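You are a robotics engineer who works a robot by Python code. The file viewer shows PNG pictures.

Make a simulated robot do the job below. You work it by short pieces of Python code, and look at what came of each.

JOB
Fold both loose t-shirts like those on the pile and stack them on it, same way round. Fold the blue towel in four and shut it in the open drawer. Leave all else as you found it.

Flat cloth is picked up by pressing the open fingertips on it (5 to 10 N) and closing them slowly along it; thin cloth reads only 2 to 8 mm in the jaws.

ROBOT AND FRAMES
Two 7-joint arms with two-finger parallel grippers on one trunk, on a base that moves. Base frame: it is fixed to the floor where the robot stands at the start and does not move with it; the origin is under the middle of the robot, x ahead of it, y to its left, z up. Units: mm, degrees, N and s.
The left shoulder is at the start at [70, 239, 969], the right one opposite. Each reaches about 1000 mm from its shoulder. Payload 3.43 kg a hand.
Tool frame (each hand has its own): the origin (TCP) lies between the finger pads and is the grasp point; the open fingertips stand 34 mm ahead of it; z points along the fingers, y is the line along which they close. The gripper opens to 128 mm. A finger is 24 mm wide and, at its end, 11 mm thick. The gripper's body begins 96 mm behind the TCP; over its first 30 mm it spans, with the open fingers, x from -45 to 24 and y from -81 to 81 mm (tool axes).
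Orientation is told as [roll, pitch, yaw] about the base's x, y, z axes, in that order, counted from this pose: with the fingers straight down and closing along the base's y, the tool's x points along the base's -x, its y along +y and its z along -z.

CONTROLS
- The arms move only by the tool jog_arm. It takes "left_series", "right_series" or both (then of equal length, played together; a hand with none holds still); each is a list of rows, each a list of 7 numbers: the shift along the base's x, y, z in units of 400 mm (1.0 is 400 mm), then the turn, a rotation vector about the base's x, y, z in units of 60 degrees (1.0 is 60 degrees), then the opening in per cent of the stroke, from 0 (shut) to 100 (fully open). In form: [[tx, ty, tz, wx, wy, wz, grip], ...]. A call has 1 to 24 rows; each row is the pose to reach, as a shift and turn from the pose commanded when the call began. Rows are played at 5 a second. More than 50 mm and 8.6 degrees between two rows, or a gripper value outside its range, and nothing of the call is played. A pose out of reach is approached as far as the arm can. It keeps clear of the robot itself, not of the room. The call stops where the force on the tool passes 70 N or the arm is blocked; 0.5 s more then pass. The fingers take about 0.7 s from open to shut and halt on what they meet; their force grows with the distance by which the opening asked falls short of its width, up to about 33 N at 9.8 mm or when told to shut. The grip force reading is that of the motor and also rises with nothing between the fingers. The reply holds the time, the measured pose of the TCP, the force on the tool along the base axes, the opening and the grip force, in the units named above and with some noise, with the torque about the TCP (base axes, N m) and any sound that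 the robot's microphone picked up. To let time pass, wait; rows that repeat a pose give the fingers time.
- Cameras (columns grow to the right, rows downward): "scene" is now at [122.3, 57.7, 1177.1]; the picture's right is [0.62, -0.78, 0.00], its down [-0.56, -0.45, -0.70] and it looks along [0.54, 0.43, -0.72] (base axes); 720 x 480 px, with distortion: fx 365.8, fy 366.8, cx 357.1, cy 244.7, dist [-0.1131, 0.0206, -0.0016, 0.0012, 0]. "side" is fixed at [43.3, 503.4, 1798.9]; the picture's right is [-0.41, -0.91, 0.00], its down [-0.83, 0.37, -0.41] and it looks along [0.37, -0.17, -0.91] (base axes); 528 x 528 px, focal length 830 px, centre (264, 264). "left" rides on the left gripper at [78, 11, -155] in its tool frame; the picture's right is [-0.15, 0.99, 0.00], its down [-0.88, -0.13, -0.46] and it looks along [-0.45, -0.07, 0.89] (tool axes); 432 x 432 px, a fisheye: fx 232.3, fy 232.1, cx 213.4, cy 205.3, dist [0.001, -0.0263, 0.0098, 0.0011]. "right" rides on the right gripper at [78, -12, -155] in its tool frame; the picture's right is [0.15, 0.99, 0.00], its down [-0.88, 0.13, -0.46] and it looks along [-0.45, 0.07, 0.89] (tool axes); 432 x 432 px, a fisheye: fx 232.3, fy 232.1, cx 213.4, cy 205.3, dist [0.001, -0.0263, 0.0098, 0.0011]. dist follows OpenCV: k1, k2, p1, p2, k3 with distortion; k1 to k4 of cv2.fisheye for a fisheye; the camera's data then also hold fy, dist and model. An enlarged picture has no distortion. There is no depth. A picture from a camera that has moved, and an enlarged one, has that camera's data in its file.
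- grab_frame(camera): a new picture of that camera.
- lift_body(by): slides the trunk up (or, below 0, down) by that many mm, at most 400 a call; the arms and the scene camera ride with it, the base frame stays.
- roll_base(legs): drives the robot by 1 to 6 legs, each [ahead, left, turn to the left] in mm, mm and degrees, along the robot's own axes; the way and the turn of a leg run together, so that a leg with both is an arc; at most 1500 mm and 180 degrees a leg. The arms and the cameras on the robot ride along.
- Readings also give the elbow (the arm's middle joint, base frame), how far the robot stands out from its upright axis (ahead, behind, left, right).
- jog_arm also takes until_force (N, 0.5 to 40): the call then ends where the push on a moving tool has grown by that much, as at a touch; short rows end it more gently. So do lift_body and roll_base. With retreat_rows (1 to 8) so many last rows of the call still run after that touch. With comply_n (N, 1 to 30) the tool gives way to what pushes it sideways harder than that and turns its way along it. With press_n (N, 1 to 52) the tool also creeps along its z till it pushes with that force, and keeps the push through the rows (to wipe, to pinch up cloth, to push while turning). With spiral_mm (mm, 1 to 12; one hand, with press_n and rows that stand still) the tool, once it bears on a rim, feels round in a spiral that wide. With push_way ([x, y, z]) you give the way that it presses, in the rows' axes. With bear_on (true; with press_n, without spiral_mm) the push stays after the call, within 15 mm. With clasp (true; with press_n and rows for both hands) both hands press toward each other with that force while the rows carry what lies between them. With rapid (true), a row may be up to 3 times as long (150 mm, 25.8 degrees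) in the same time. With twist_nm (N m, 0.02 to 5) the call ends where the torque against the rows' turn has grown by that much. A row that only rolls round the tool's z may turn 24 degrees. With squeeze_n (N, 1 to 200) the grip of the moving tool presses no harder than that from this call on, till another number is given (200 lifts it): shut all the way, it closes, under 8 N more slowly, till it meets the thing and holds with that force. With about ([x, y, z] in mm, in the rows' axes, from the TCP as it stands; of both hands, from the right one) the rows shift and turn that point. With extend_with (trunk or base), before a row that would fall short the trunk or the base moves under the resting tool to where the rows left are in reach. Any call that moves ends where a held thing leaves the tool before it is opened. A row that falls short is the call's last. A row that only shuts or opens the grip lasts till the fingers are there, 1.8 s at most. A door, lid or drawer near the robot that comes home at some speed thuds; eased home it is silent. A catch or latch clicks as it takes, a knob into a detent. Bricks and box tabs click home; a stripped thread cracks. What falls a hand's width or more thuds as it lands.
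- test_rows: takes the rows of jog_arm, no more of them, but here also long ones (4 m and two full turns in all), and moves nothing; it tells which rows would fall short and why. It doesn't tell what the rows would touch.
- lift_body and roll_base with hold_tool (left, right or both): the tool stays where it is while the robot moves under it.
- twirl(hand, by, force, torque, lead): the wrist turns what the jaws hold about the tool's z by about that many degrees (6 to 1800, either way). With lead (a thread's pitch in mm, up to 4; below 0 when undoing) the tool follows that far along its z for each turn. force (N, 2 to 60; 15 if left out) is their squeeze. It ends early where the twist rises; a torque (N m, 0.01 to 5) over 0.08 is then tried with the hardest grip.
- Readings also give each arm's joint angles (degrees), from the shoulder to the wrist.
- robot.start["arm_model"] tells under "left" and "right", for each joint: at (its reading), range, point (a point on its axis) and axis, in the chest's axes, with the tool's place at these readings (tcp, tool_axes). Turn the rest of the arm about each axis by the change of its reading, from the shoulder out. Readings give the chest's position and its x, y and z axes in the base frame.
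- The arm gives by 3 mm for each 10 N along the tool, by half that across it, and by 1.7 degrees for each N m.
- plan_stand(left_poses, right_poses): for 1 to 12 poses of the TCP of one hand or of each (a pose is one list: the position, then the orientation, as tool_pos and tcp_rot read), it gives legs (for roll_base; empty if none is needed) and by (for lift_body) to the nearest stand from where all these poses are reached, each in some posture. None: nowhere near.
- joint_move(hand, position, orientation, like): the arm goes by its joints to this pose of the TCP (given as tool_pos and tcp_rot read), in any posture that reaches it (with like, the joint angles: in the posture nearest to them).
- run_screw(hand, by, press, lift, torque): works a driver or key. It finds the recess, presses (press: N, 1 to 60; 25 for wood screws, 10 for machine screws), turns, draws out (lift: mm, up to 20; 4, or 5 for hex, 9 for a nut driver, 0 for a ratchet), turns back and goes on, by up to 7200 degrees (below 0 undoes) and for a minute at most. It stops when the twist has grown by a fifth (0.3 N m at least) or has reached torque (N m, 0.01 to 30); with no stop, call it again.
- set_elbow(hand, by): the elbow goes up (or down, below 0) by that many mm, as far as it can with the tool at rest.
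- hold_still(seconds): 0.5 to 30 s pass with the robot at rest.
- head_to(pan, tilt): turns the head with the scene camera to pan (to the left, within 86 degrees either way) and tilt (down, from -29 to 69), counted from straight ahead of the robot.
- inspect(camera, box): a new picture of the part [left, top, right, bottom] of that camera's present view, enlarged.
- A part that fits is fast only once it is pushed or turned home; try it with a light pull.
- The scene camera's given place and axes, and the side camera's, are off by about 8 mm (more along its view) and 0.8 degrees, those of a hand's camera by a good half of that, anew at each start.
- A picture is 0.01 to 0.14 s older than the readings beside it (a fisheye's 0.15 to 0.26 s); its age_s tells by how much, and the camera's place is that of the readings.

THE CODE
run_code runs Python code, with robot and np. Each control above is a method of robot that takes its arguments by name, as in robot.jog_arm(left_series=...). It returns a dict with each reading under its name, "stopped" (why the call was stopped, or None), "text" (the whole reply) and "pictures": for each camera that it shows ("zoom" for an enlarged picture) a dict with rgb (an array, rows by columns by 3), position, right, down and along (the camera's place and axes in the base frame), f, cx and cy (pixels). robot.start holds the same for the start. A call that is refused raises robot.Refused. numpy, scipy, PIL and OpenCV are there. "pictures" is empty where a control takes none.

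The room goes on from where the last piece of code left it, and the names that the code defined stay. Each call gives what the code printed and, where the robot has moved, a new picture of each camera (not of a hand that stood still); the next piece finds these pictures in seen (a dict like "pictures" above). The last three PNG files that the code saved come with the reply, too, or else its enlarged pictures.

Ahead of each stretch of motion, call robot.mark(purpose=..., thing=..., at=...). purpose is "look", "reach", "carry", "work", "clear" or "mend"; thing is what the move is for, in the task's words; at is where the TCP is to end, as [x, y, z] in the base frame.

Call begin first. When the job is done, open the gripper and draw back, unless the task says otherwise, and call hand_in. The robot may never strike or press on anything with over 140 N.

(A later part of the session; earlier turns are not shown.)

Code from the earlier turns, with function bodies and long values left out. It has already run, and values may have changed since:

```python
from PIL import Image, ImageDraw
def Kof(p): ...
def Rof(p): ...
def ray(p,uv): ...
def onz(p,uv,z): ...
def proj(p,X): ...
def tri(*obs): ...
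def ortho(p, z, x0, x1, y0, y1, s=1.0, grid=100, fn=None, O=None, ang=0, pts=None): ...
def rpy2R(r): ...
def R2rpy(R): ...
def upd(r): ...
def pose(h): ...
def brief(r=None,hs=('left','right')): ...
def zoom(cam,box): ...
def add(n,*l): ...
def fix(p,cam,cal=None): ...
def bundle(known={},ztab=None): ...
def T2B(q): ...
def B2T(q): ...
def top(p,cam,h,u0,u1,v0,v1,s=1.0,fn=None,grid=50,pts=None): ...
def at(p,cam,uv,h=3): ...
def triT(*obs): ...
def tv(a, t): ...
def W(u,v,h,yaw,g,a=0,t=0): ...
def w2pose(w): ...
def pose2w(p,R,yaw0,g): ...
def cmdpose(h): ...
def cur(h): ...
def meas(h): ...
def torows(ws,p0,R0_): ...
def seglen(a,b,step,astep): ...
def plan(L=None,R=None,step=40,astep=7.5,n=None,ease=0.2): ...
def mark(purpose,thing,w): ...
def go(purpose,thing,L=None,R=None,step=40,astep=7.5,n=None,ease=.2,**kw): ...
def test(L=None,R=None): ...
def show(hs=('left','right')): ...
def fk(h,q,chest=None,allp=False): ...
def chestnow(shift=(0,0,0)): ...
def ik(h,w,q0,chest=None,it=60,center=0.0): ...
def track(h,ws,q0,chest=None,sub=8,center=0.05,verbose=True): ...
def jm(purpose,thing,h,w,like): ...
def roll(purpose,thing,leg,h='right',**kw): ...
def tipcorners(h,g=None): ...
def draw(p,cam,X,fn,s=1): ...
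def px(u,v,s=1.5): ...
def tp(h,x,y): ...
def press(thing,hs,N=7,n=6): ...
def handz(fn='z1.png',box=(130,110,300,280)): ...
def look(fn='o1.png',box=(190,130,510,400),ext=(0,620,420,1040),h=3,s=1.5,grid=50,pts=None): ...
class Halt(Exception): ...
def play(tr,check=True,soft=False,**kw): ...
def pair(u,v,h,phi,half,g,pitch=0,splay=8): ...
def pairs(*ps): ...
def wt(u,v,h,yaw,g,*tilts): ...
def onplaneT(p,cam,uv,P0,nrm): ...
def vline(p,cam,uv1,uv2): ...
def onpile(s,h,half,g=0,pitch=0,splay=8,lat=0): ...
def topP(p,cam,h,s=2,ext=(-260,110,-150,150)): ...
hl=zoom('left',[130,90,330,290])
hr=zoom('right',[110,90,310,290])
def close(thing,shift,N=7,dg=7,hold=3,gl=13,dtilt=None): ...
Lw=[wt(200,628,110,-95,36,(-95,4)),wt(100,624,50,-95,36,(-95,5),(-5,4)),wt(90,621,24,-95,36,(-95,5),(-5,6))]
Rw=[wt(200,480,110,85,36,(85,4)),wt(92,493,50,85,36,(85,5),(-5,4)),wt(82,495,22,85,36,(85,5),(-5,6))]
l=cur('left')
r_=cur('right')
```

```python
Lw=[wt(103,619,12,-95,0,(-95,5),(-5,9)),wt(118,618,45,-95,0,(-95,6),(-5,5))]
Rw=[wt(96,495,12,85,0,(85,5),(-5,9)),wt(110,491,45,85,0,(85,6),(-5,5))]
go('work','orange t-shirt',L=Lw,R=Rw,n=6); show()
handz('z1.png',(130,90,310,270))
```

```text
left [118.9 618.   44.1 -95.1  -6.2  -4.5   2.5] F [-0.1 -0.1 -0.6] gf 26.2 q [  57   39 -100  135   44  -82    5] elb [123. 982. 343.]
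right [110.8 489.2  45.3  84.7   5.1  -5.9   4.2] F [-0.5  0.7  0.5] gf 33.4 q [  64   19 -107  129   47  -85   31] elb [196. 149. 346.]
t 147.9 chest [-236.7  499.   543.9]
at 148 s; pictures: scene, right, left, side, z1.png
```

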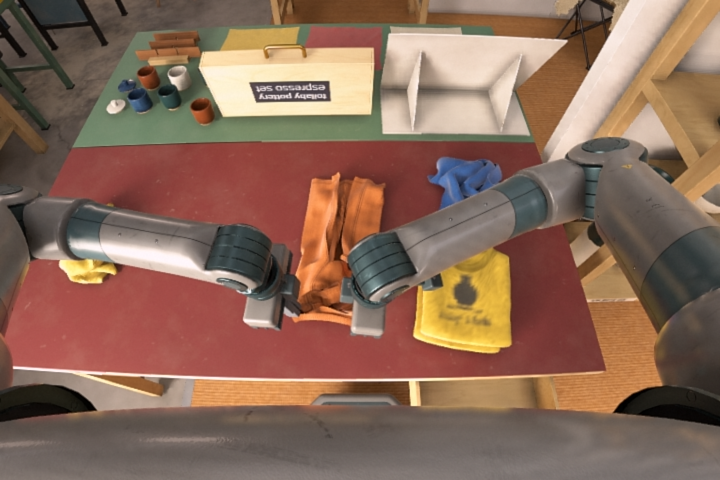

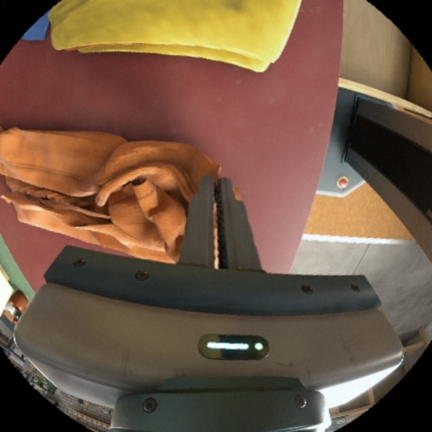

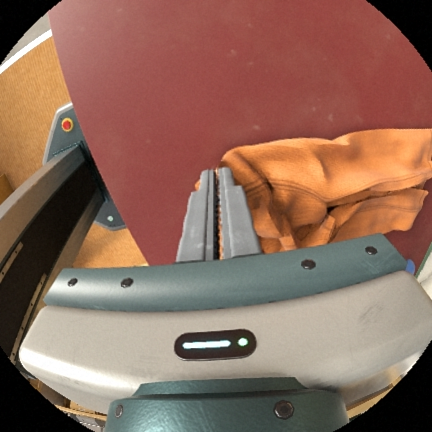

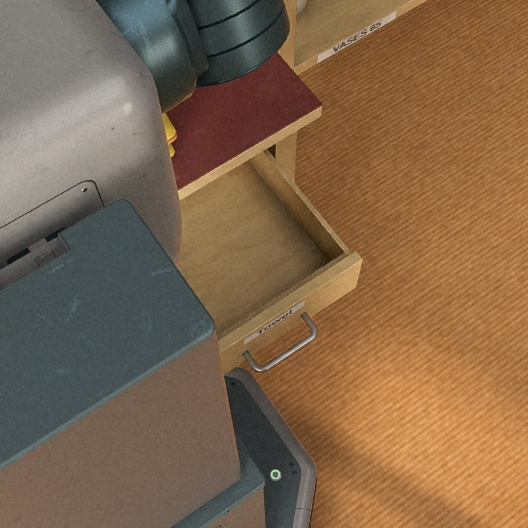

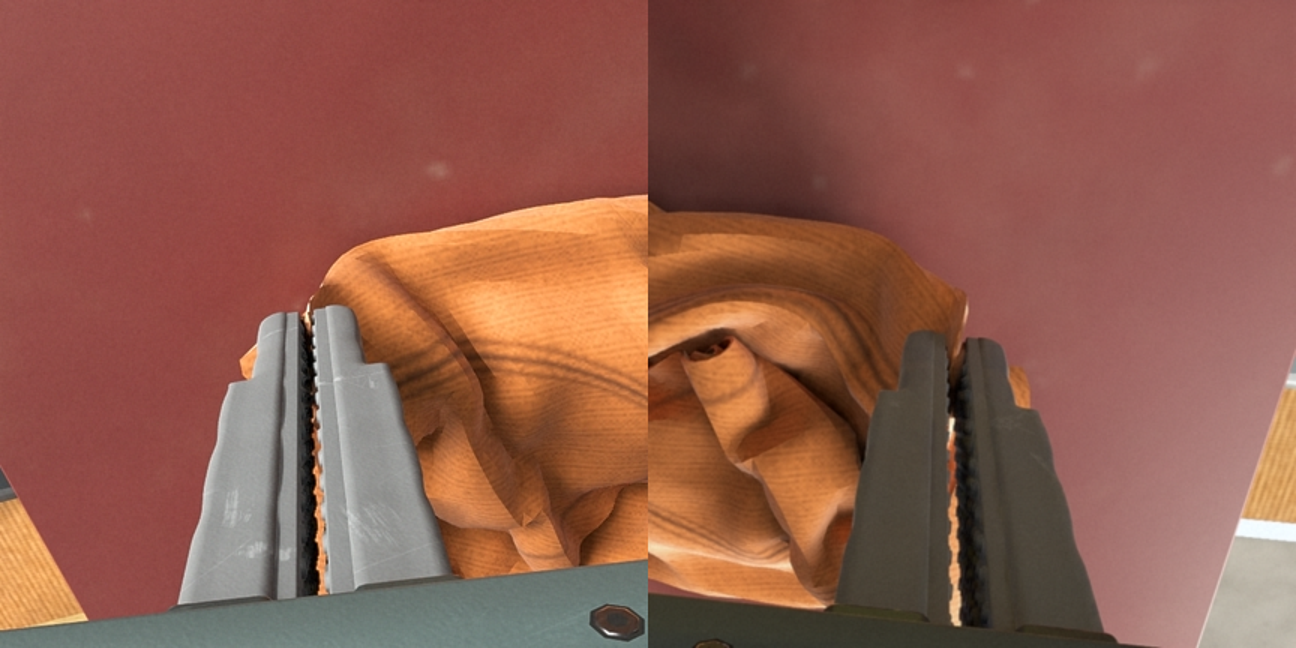

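```python
s_=pairs(pair(180,549,108,84,65,0,0,7),pair(272,543,142,84,66,0,3,7),pair(372,536,112,84,66,0,6,7),pair(432,532,58,84,66,0,8,7),pair(449,531,22,84,66,0,8,7))
go('work','orange t-shirt',**s_,step=36); show()
z=look(box=(240,130,430,320),ext=(200,560,400,680),s=2.5,grid=20,h=15); handz('z1.png',(100,70,340,310))
```

```text
left [457.1 595.8  20.2 -96.   -6.2   8.4   2.5] F [-0.  -0.6  0.8] gf 26.0 q [ 68  14 -87  52  85 -77 -59] elb [223. 807. 383.]
right [443.3 463.3  21.5  83.8   7.5   6.9   4.2] F [-0.6  0.6  1.4] gf 33.1 q [ 69  10 -92  55  87 -73 -40] elb [228. 215. 389.]
t 151.8 chest [-234.6  498.5  544.3]
at 152 s; pictures: scene, right, left, side, o1.png, z1.png
```

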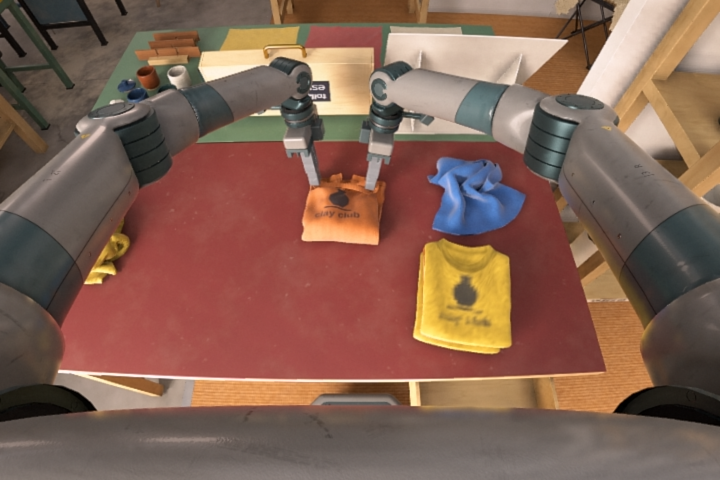

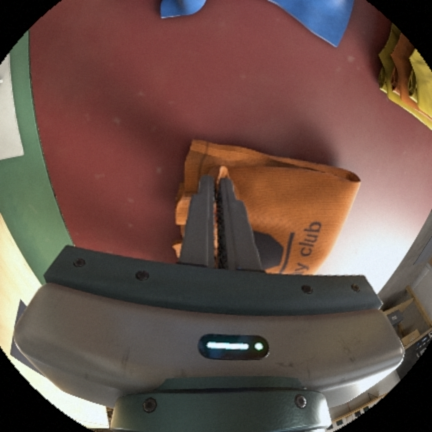

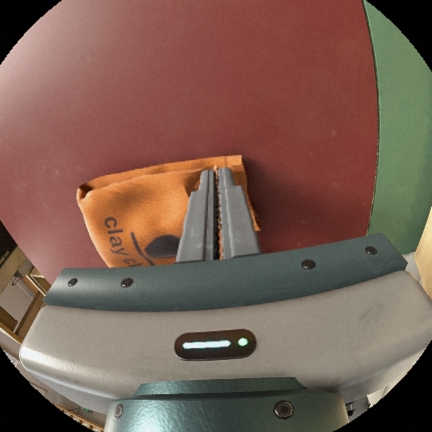

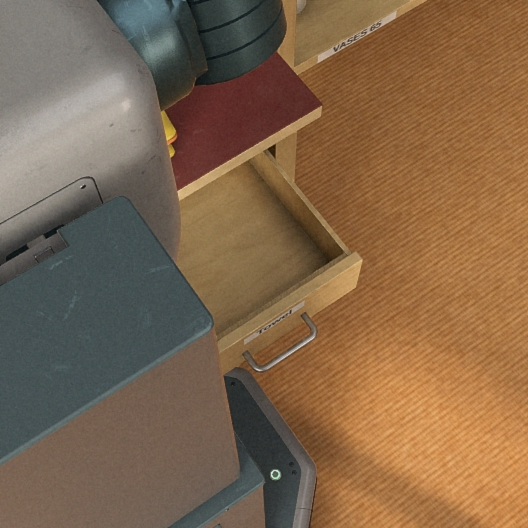

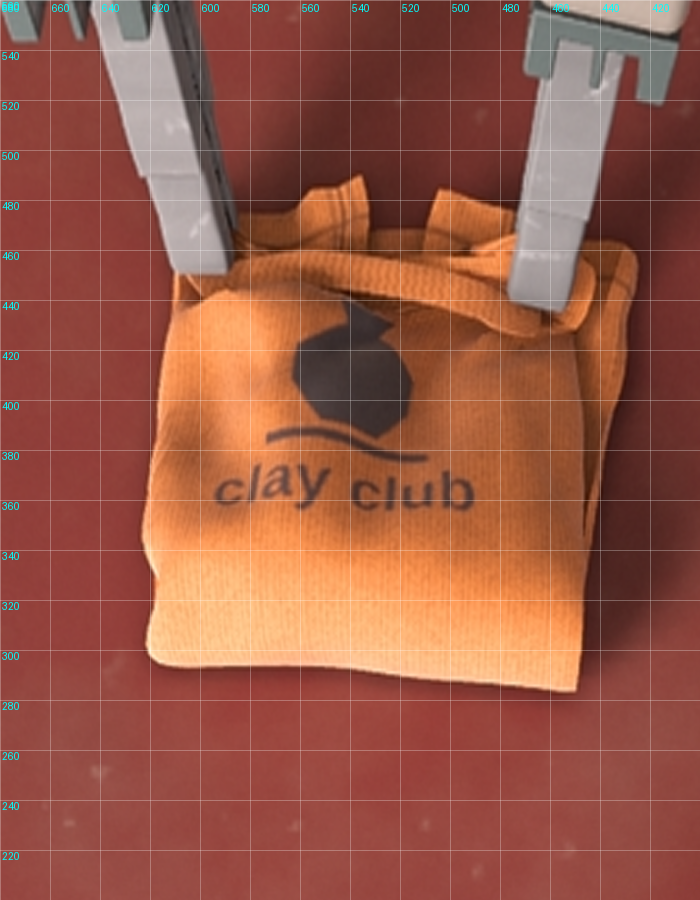

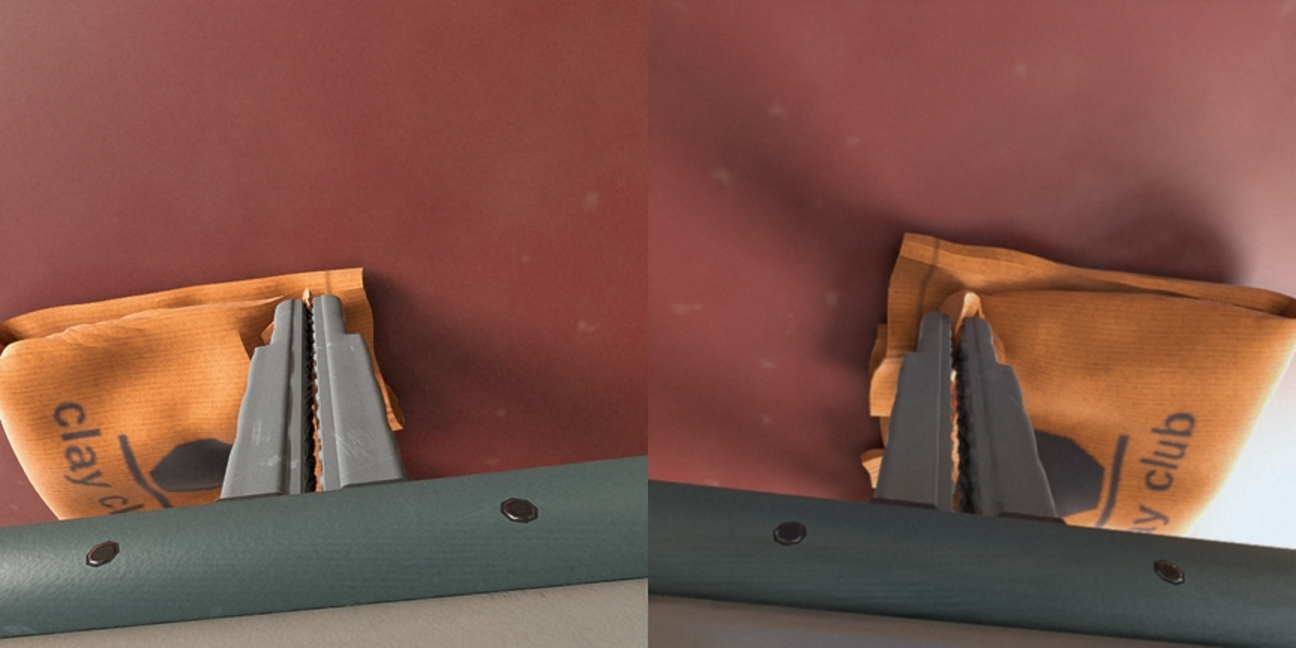

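```python
S7=dict(seen)
a=zoom('scene',[290,160,400,255]); b=zoom('left',[70,160,210,300]); c_=zoom('right',[230,150,370,290])
```

```text
at 152 s; pictures: 234_zoom.png, 235_zoom.png, 236_zoom.png
```

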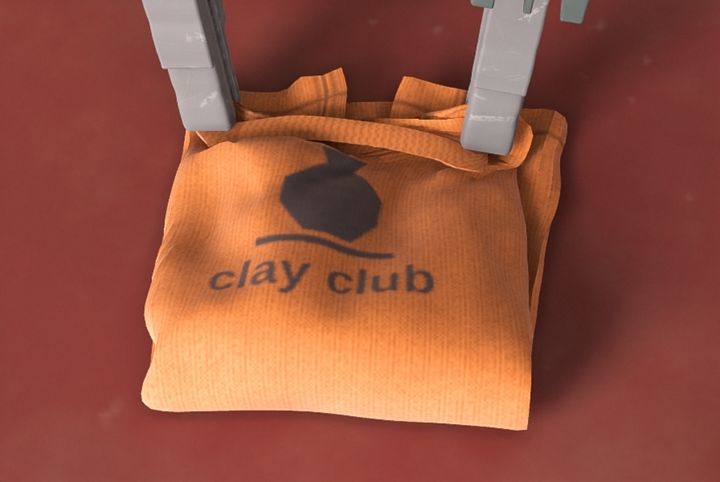

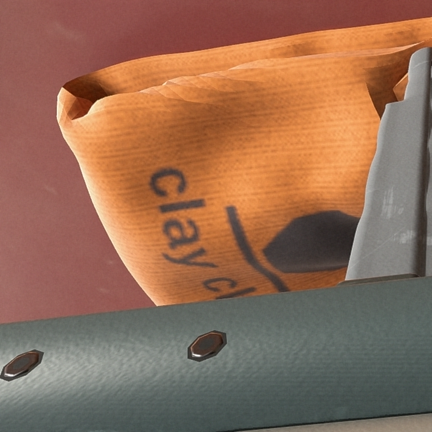

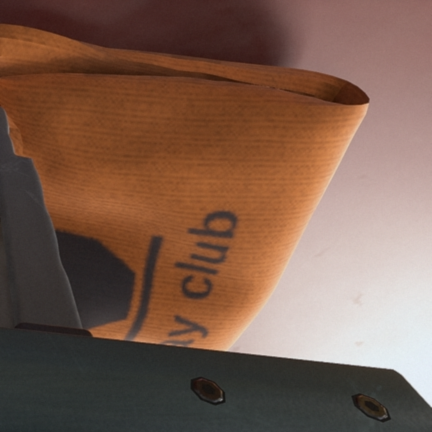

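```python
print(triT((a,'scene',(257,242)),(b,'left',(230,207))))
print(triT((a,'scene',(393,256)),(c_,'right',(157,238))))
print(triT((a,'scene',(222,282)),(b,'left',(168,184))))
print(triT((a,'scene',(420,283)),(c_,'right',(220,224))))
print(triT((a,'scene',(340,282)),(c_,'right',(198,286)),(b,'left',(218,287))))
print(triT((a,'scene',(527,428)),(c_,'right',(369,101))))
print(triT((a,'scene',(145,402)),(b,'left',(60,95))))
```

```text
(array([365.1, 569.8,  42.2]), [0.1, 0.1])
(array([362.3, 508.6,  35.3]), [0.3, 0.3])
(array([344.6, 584.1,  41. ]), [0.4, 0.4])
(array([342.5, 496.3,  42.8]), [0.0, 0.0])
(array([341.3, 531. ,  44.7]), [0.8, 1.4, 1.2])
(array([281.1, 451.7,  21.8]), [2.2, 2.2])
(array([297.7, 617.9,  15.6]), [0.9, 0.9])
at 152 s; pictures: none, as the robot has not moved
```

```python
s_=pairs(pair(420,533,90,84,66,0,6,7),pair(340,539,175,84,66,0,3,7),pair(250,545,200,84,66,0,0,7),pair(150,552,135,84,66,0,0,7),pair(92,557,55,84,66,0,0,6),pair(76,558,14,84,66,0,0,6))
go('mend','orange t-shirt',**s_,step=36)
l0,r0=pair(76,558,14,84,66,24,0,6); l1,r1=pair(76,558,50,84,70,30,0,6)
go('mend','orange t-shirt',L=[l0,l1,W(150,690,120,-90,30),W(190,730,150,-85,30)],R=[r0,r1,W(150,420,130,84,30),W(190,385,160,84,30)]); show()
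z=look(box=(220,150,440,380),ext=(20,540,400,760),s=2,grid=20,h=8); Image.fromarray(z['rgb']).save('z1.png')
```

```text
left [190.4 731.3 150.3 -85.1   0.1   0.1  29.5] F [-0.3  0.1 -0.7] gf 0.0 q [ 73  52 -92 132  71 -86  -4] elb [ 105. 1056.  455.]
right [190.  385.6 160.   84.1   0.2   0.1  29.2] F [-0.4 -0.  -0.4] gf 0.0 q [  81   33 -100  129   74  -83   13] elb [198.  50. 476.]
t 163.5 chest [-236.3  499.2  544.7]
at 163 s; pictures: scene, right, left, side, o1.png, z1.png
```

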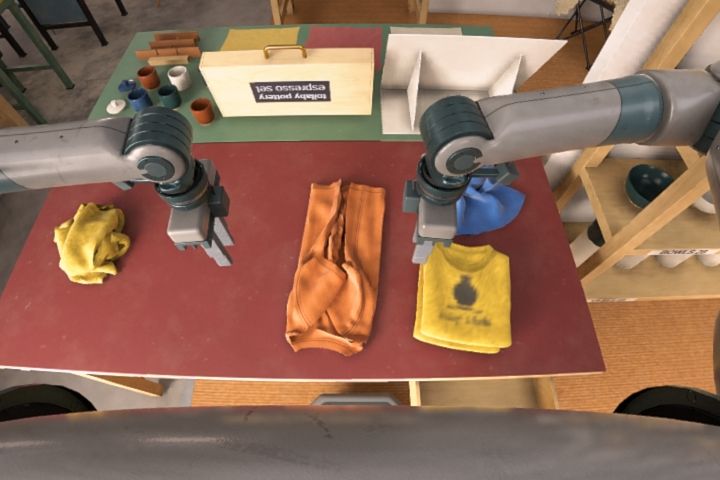

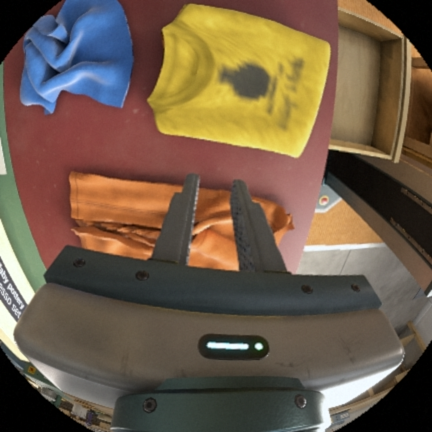

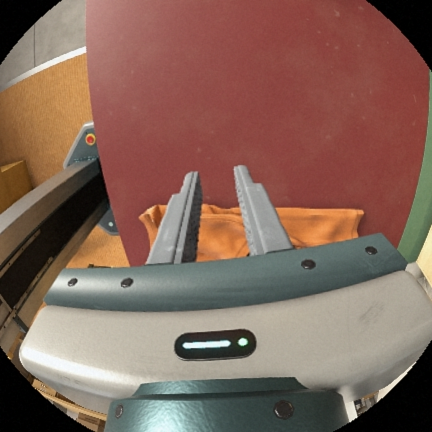

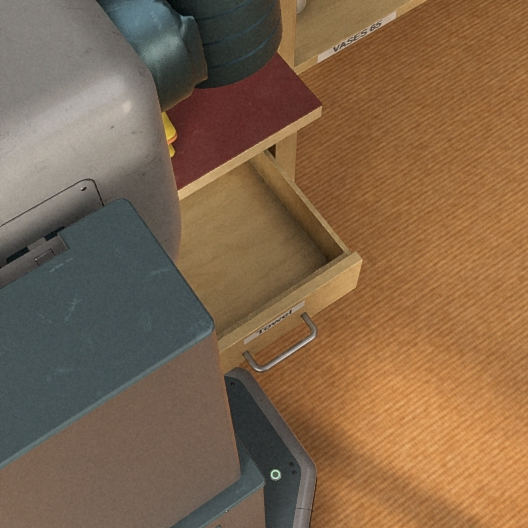

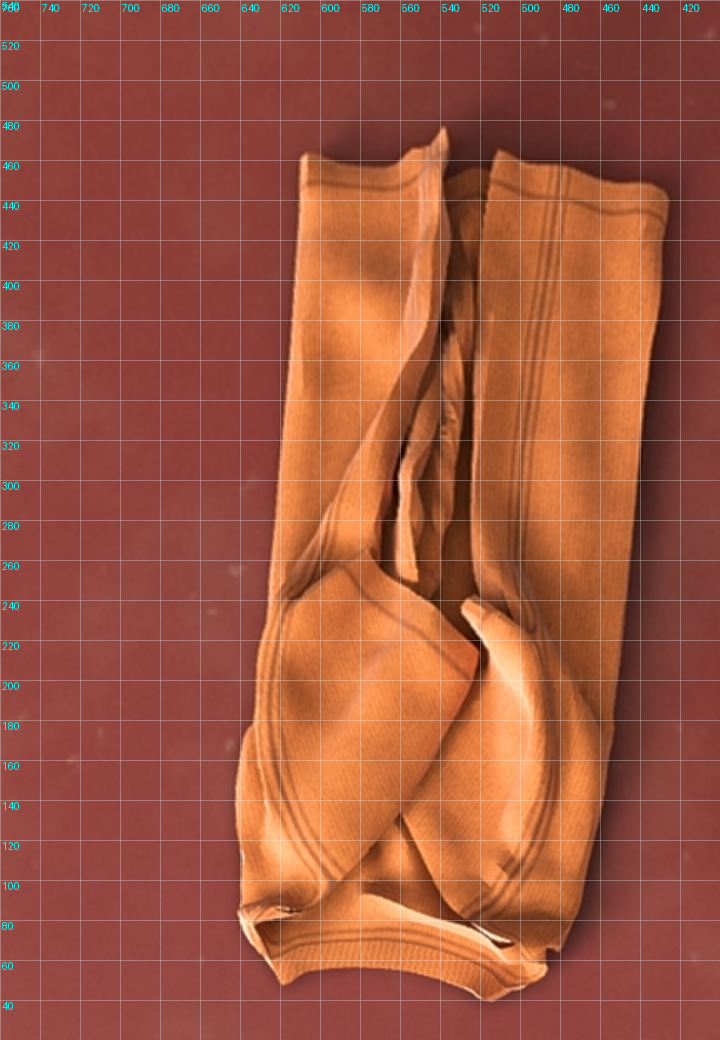

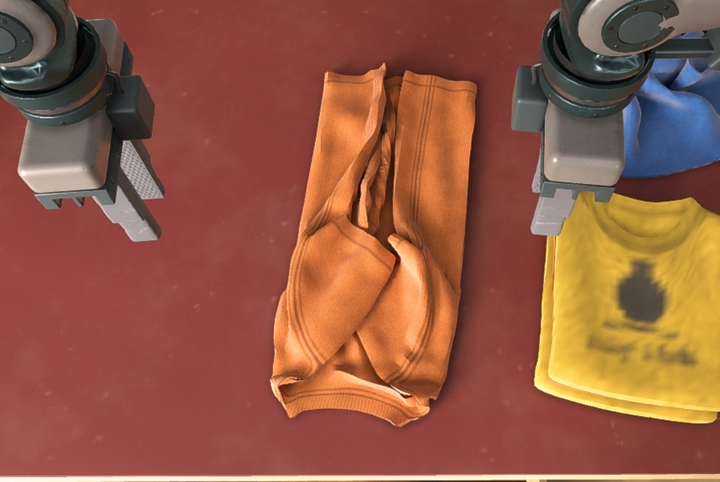

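```python
go('mend','orange t-shirt',L=[W(140,650,100,-170,28),W(113,610,50,-218,28),W(112,609,20,-220,28)]); show(('left',))
press('orange t-shirt',('left',),N=4,n=6); show(('left',))
close('orange t-shirt',{'left':(0,0)},N=4); show(('left',))
go('mend','orange t-shirt',L=[W(112,612,25,-218,0),W(116,640,65,-195,0,-90,5),W(112,680,75,-160,0,-90,14)],R=[W(180,400,150,100,28),W(150,430,130,140,28),W(120,460,120,180,28)],step=25); show()
handz('z1.png',(100,60,330,290)); z=zoom('scene',[240,230,400,380])
```

```text
left [ 112.4  609.    20.  -220.     0.1   -0.1   26.5] F [-0.1  0.1 -0.3] gf 0.0 q [  72   28 -119  129   52  -74 -109] elb [196. 915. 402.]
t 168.8 chest [-236.1  498.2  543.7]
left [ 112.1  608.7   12.9 -220.     0.1   -0.1   26.5] F [0.8 0.3 0.3] gf 0.1 q [  71   28 -119  128   52  -73 -109] elb [195. 914. 399.]
t 170.3 chest [-236.1  498.2  543.7]
left [ 112.2  608.7    6.9 -220.1   -0.2   -0.4    3.8] F [-0.4  0.2  4. ] gf 6.5 q [  70   28 -120  128   50  -73 -109] elb [193. 914. 394.]
t 178.9 chest [-236.4  498.2  543.7]
left [ 111.9  680.7   74.7 -160.1  -14.2    0.3    3.2] F [ 0.7 -0.6 -0.2] gf 3.9 q [  66   55 -105  138   55  -64  -72] elb [  74. 1070.  422.]
right [120.  460.2 120.3 180.1  -0.1   0.3  29.2] F [-0.1 -0.2  0.5] gf 0.2 q [  83   17 -113  131   69  -76  -62] elb [241. 159. 479.]
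t 182.7 chest [-236.5  499.5  543.9]
at 183 s; pictures: scene, right, left, side, z1.png
```

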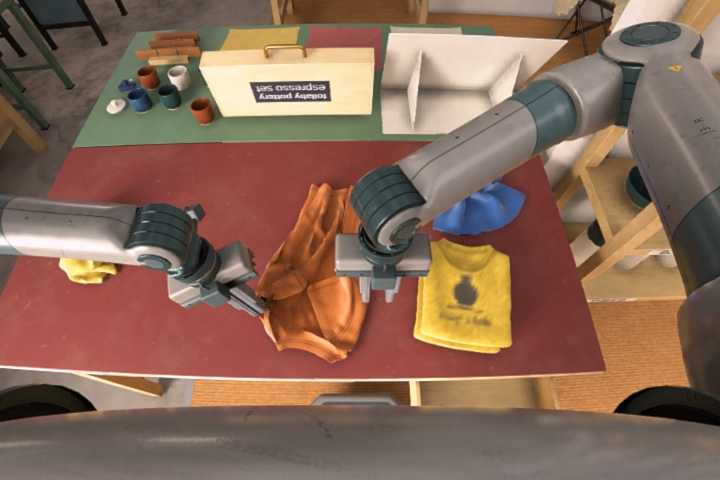

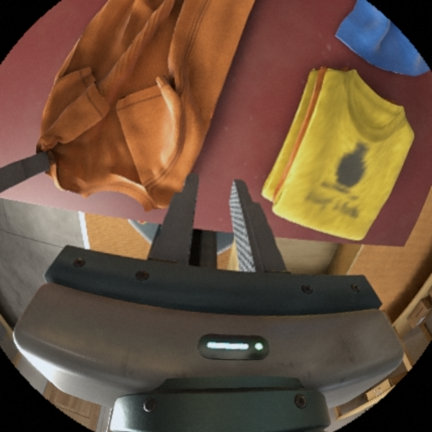

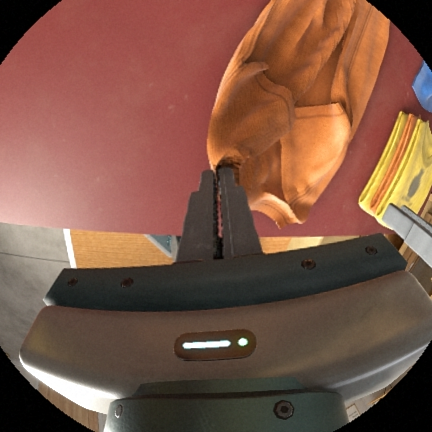

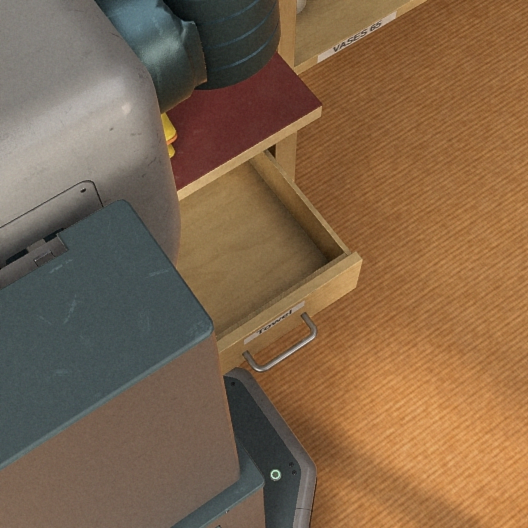

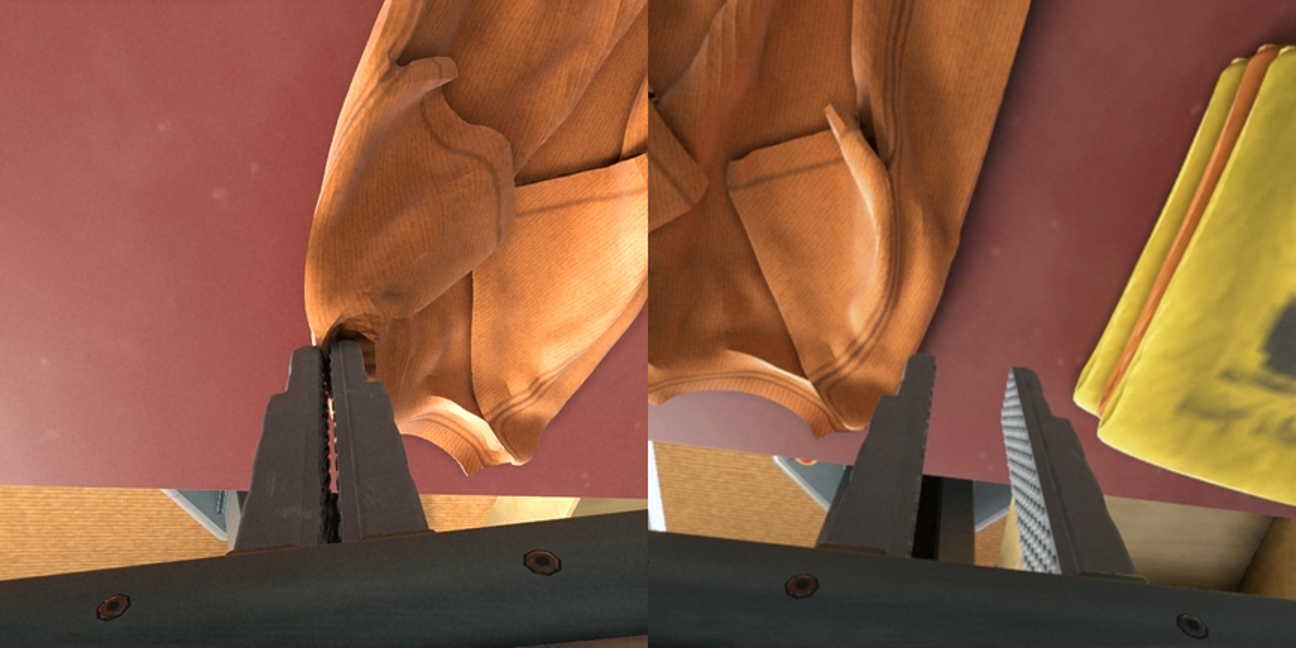

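```python
rz=zoom('right',[80,70,230,220])
Image.fromarray(np.concatenate([np.array(top(z,'scene',12,20,260,440,620,3,None,20)),np.array(top(rz,'right',12,20,260,440,620,3,None,20))],1)).save('o1.png')
```

```text
at 183 s; pictures: o1.png
```

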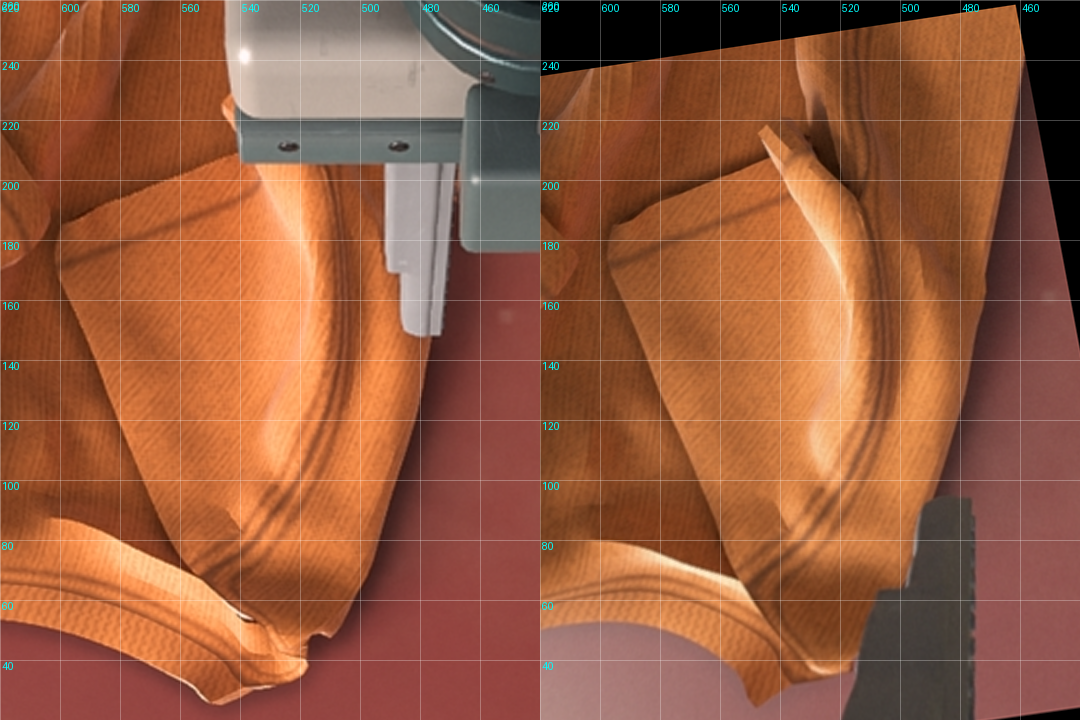

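```python
go('mend','orange t-shirt',R=[W(84,525,55,205,28),W(79,536,25,211,28),W(79,536,11,211,28)])
press('orange t-shirt',('right',),N=5,n=6); show(('right',))
close('orange t-shirt',{'right':(0,0)},N=5); show(('right',))
Lw=[W(115,685,85,-158,0,-90,12),W(160,715,150,-135,0,-90,6),W(230,725,250,-115,0)]
Rw=[W(82,532,30,208,0),W(140,495,130,165,0),W(228,480,250,120,0)]
go('mend','orange t-shirt',L=Lw,R=Rw,step=35); show()
handz('z1.png',(60,20,370,330))
```

```text
right [ 78.8 536.4   6.9 211.   -0.4   0.   28.5] F [0.1 0.5 1.3] gf 0.0 q [  74    2 -123  118   58  -70  -85] elb [236. 269. 404.]
t 186.5 chest [-236.6  500.2  543.9]
right [ 78.6 536.5   5.2 211.1  -0.2  -0.    3.5] F [-0.  -0.1  4.7] gf 32.8 q [  74    2 -123  118   58  -70  -85] elb [236. 269. 403.]
t 189.3 chest [-236.9  500.3  543.9]
left [ 230.1  726.2  249.8 -115.1   -0.     0.2    2. ] F [-0.   0.5 -0.6] gf 33.1 q [ 88  51 -92 129  87 -88 -37] elb [ 127. 1048.  530.]
right [228.8 480.  250.  120.   -0.2   0.1   3. ] F [-0.5  0.6 -0.5] gf 33.2 q [ 91  20 -95 118  89 -85 -22] elb [242. 143. 547.]
t 193.6 chest [-235.8  499.6  543.4]
at 194 s; pictures: scene, right, left, side, z1.png
```

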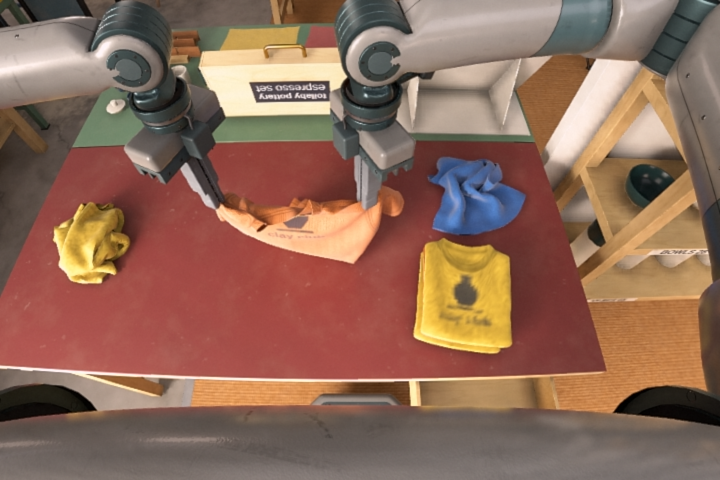

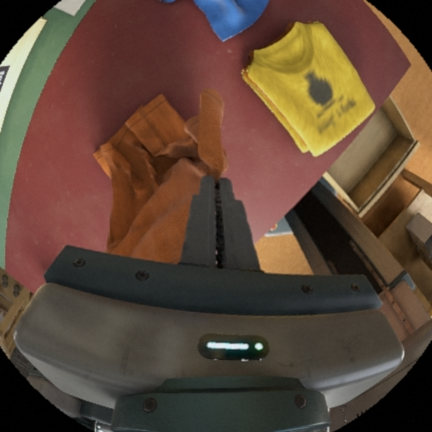

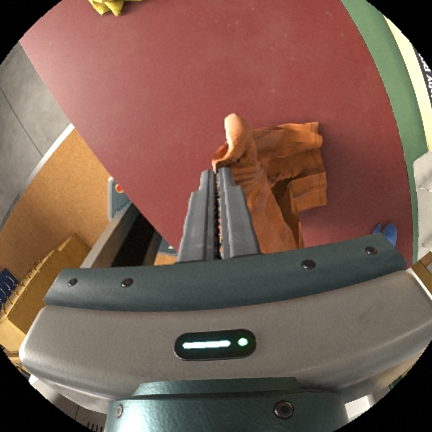

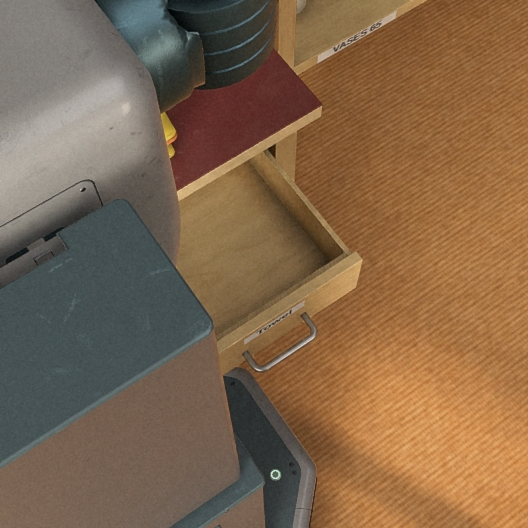

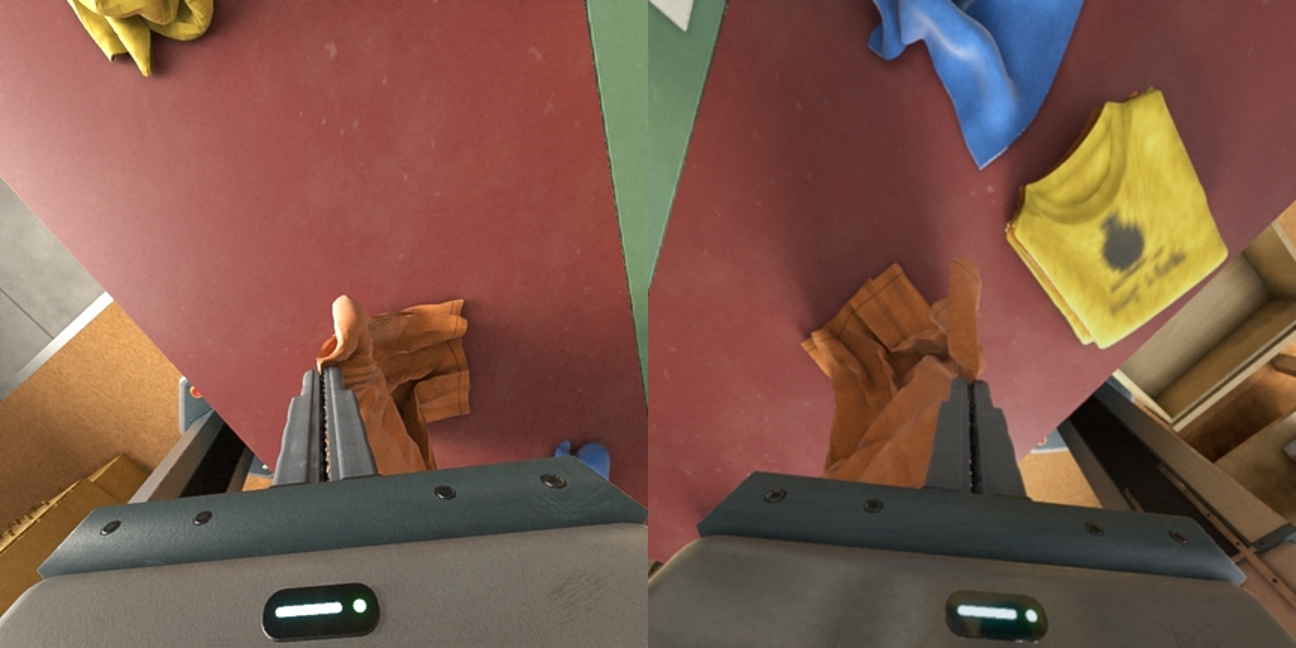

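```python
Lw=[W(330,700,380,-105,0),W(450,650,480,-100,0)]
Rw=[W(330,435,380,105,0),W(450,372,480,100,0)]
go('mend','orange t-shirt',L=Lw,R=Rw,step=42)
roll('mend','orange t-shirt',[20,190,0]); show()
z=zoom('scene',[190,0,520,220])
```

```text
left [ 471.1  830.4  479.4 -100.4    0.     0.2    2. ] F [ 0.3 -1.7 -0.6] gf 33.1 q [ 108   24  -88   73  103 -103  -49] elb [ 236. 1065.  664.]
right [471.3 552.5 479.5  99.7   0.1  -0.1   3. ] F [-0.3  2.2 -0.2] gf 33.6 q [ 108   21  -88   72  103 -103  -48] elb [238. 314. 666.]
t 198.9 chest [-214.1  681.4  543.8]
at 199 s; pictures: scene, right, left, side, 268_zoom.png
```

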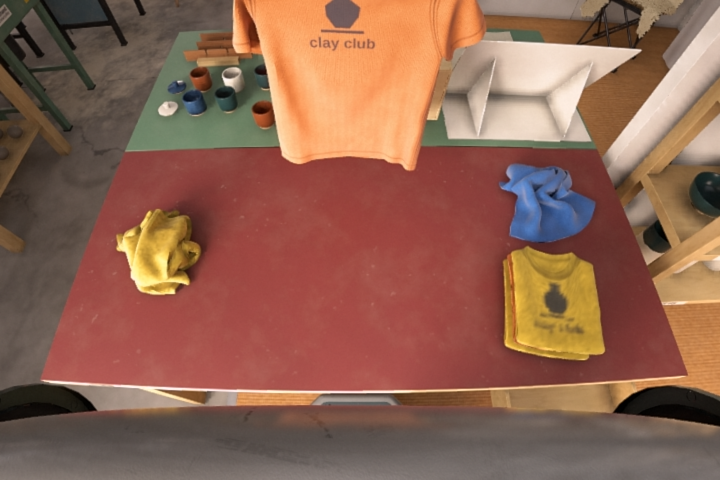

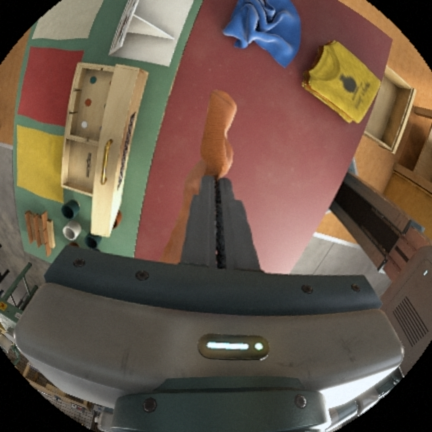

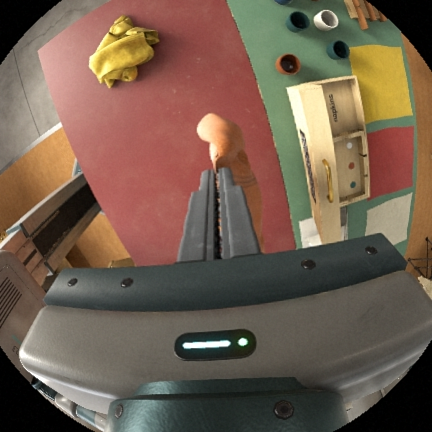

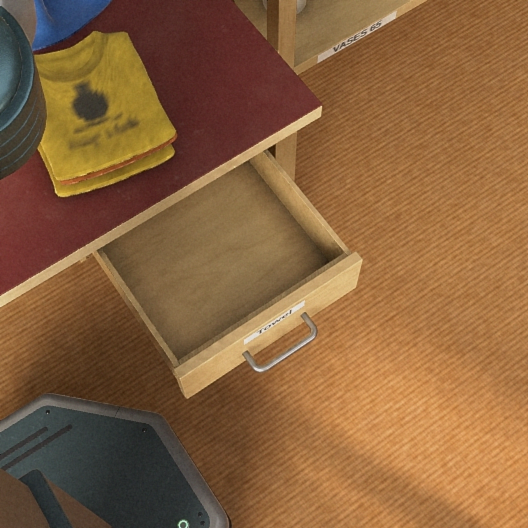

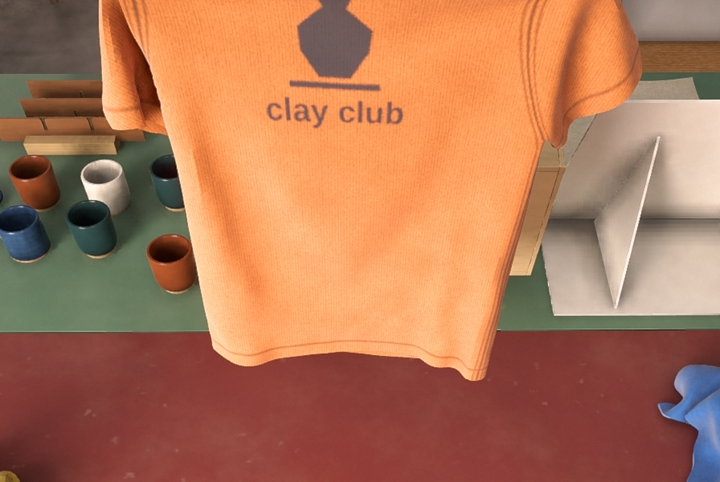

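```python
def two(u,h,half,g=0,vc=692,yl=-95,yr=95,t=0): return W(u,vc+half,h,yl,g,180,t),W(u,vc-half,h,yr,g,180,t)
s_=pairs(two(555,455,139),two(570,420,139),two(535,385,139),two(400,275,139),two(230,125,139),two(130,40,139),two(98,14,139))
go('mend','orange t-shirt',**s_,step=36); show()
z=look(box=(190,130,510,400),ext=(0,600,400,1000),s=1.5)
```

```text
left [ 97.4 831.1  14.3 -95.2  -0.1  -0.1   2. ] F [ 0.9 -1.9 -0.4] gf 32.8 q [  61   37 -112  134   45  -81   11] elb [ 160. 1154.  358.]
right [ 96.8 554.2  14.2  95.1  -0.2  -0.    3. ] F [0.4 2.  0.5] gf 33.0 q [  62   32 -113  133   46  -81   14] elb [176. 236. 357.]
t 205.2 chest [-216.4  682.1  548. ]
at 205 s; pictures: scene, right, left, side, o1.png
```

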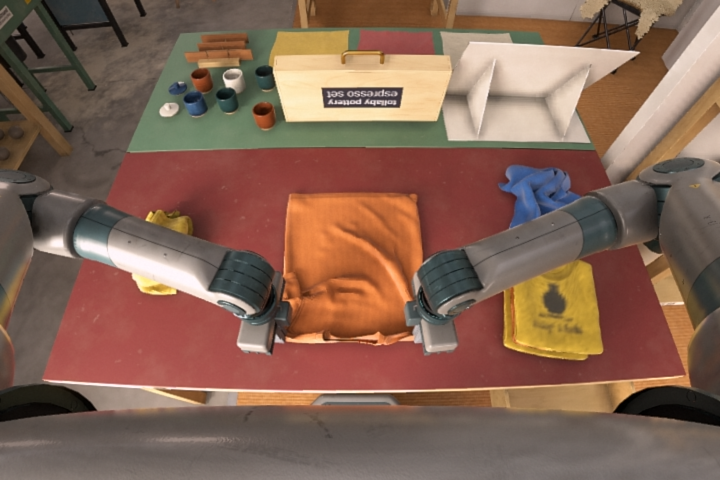

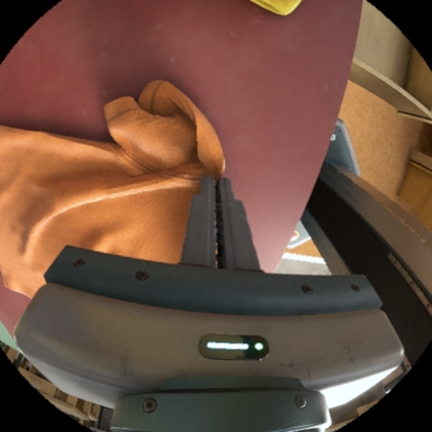

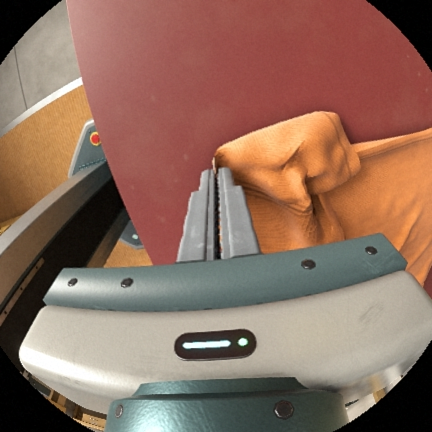

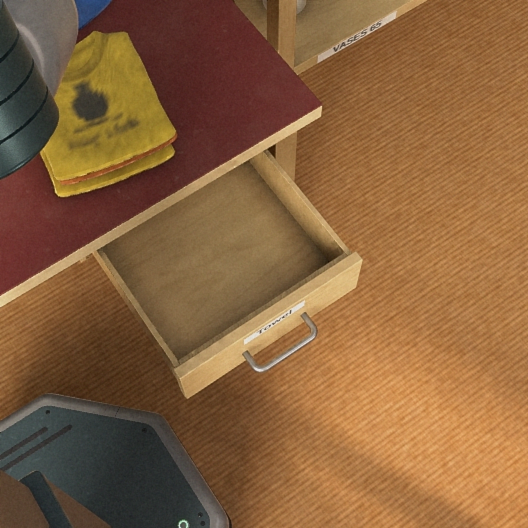

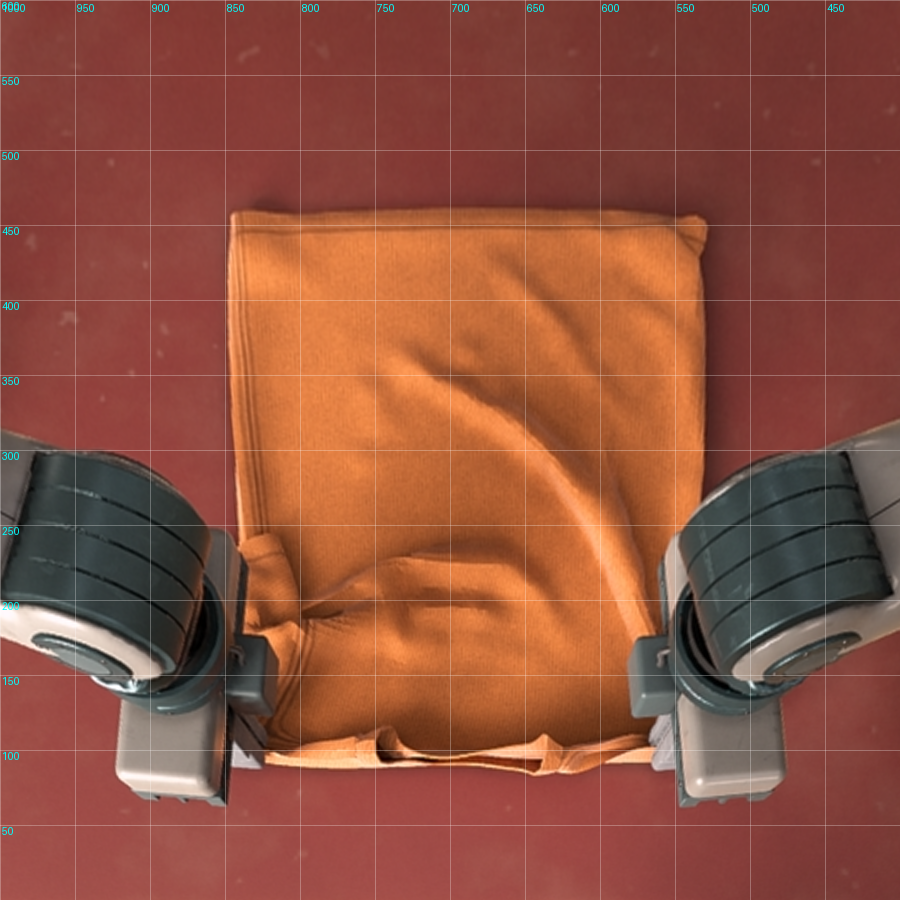

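```python
s_=pairs(two(97,14,137,0,t=-18),two(95,14,138,22,t=-18),two(72,16,142,24,t=-8),two(75,55,160,28,t=0),two(170,140,250,28,t=0))
go('mend','orange t-shirt',**s_,step=30); show()
z=look(box=(190,150,510,400),ext=(0,500,420,960),s=2,grid=20); Image.fromarray(z['rgb']).save('z1.png')
```

```text
Traceback (most recent call last):
  File "code69", line 3, in <module>
    go('mend','orange t-shirt',**s_,step=30); show()
    ~~^^^^^^^^^^^^^^^^^^^^^^^^^^^^^^^^^^^^^^
  File "code13", line 63, in go
    return play(plan(L,R,step,astep,n,ease),**kw)
  File "code26", line 8, in play
    if 'every row is in reach' not in t: raise Halt('not played (%d rows): '%n+t)
                                         ^^^^^^^^^^^^^^^^^^^^^^^^^^^^^^^^^^^^^^^^
Halt: not played (14 rows): left hand would fall short: row 9, 10 (row 9: joint 4 at its end (1 is at the shoulder); short by 20.0 mm and 0.0 degrees; another posture of the arm reaches the last pose; with extend_with the robot looks for a place from which the rows are in reach)
at 205 s; pictures: scene, side
```

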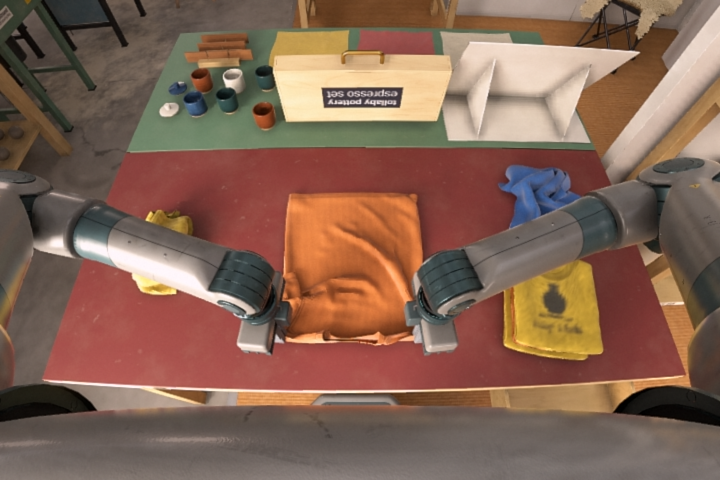

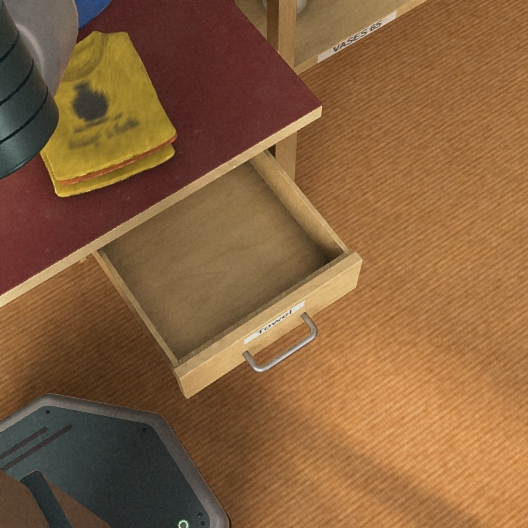

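```python
s_=pairs(two(97,14,137,0,t=-18),two(95,14,138,22,t=-18),two(74,16,142,24,t=-6),two(85,55,160,28,t=10),two(190,140,250,28,t=5))
go('mend','orange t-shirt',**s_,step=30); show()
z=look(box=(190,150,510,400),ext=(0,500,420,960),s=2,grid=20); Image.fromarray(z['rgb']).save('z1.png')
```

```text
left [189.1 942.9 139.8 -95.1  -0.1   5.1  27.2] F [-0.4  0.4 -1.1] gf 0.0 q [  82   56 -106  131   76  -77  -18] elb [ 116. 1256.  496.]
right [188.6 443.2 140.6  95.1   0.1   5.2  27.8] F [-0.3  0.1 -0.2] gf 0.1 q [  83   51 -107  131   76  -76  -14] elb [135. 125. 499.]
t 209.7 chest [-216.1  682.   548.2]
at 210 s; pictures: scene, right, left, side, o1.png, z1.png
```

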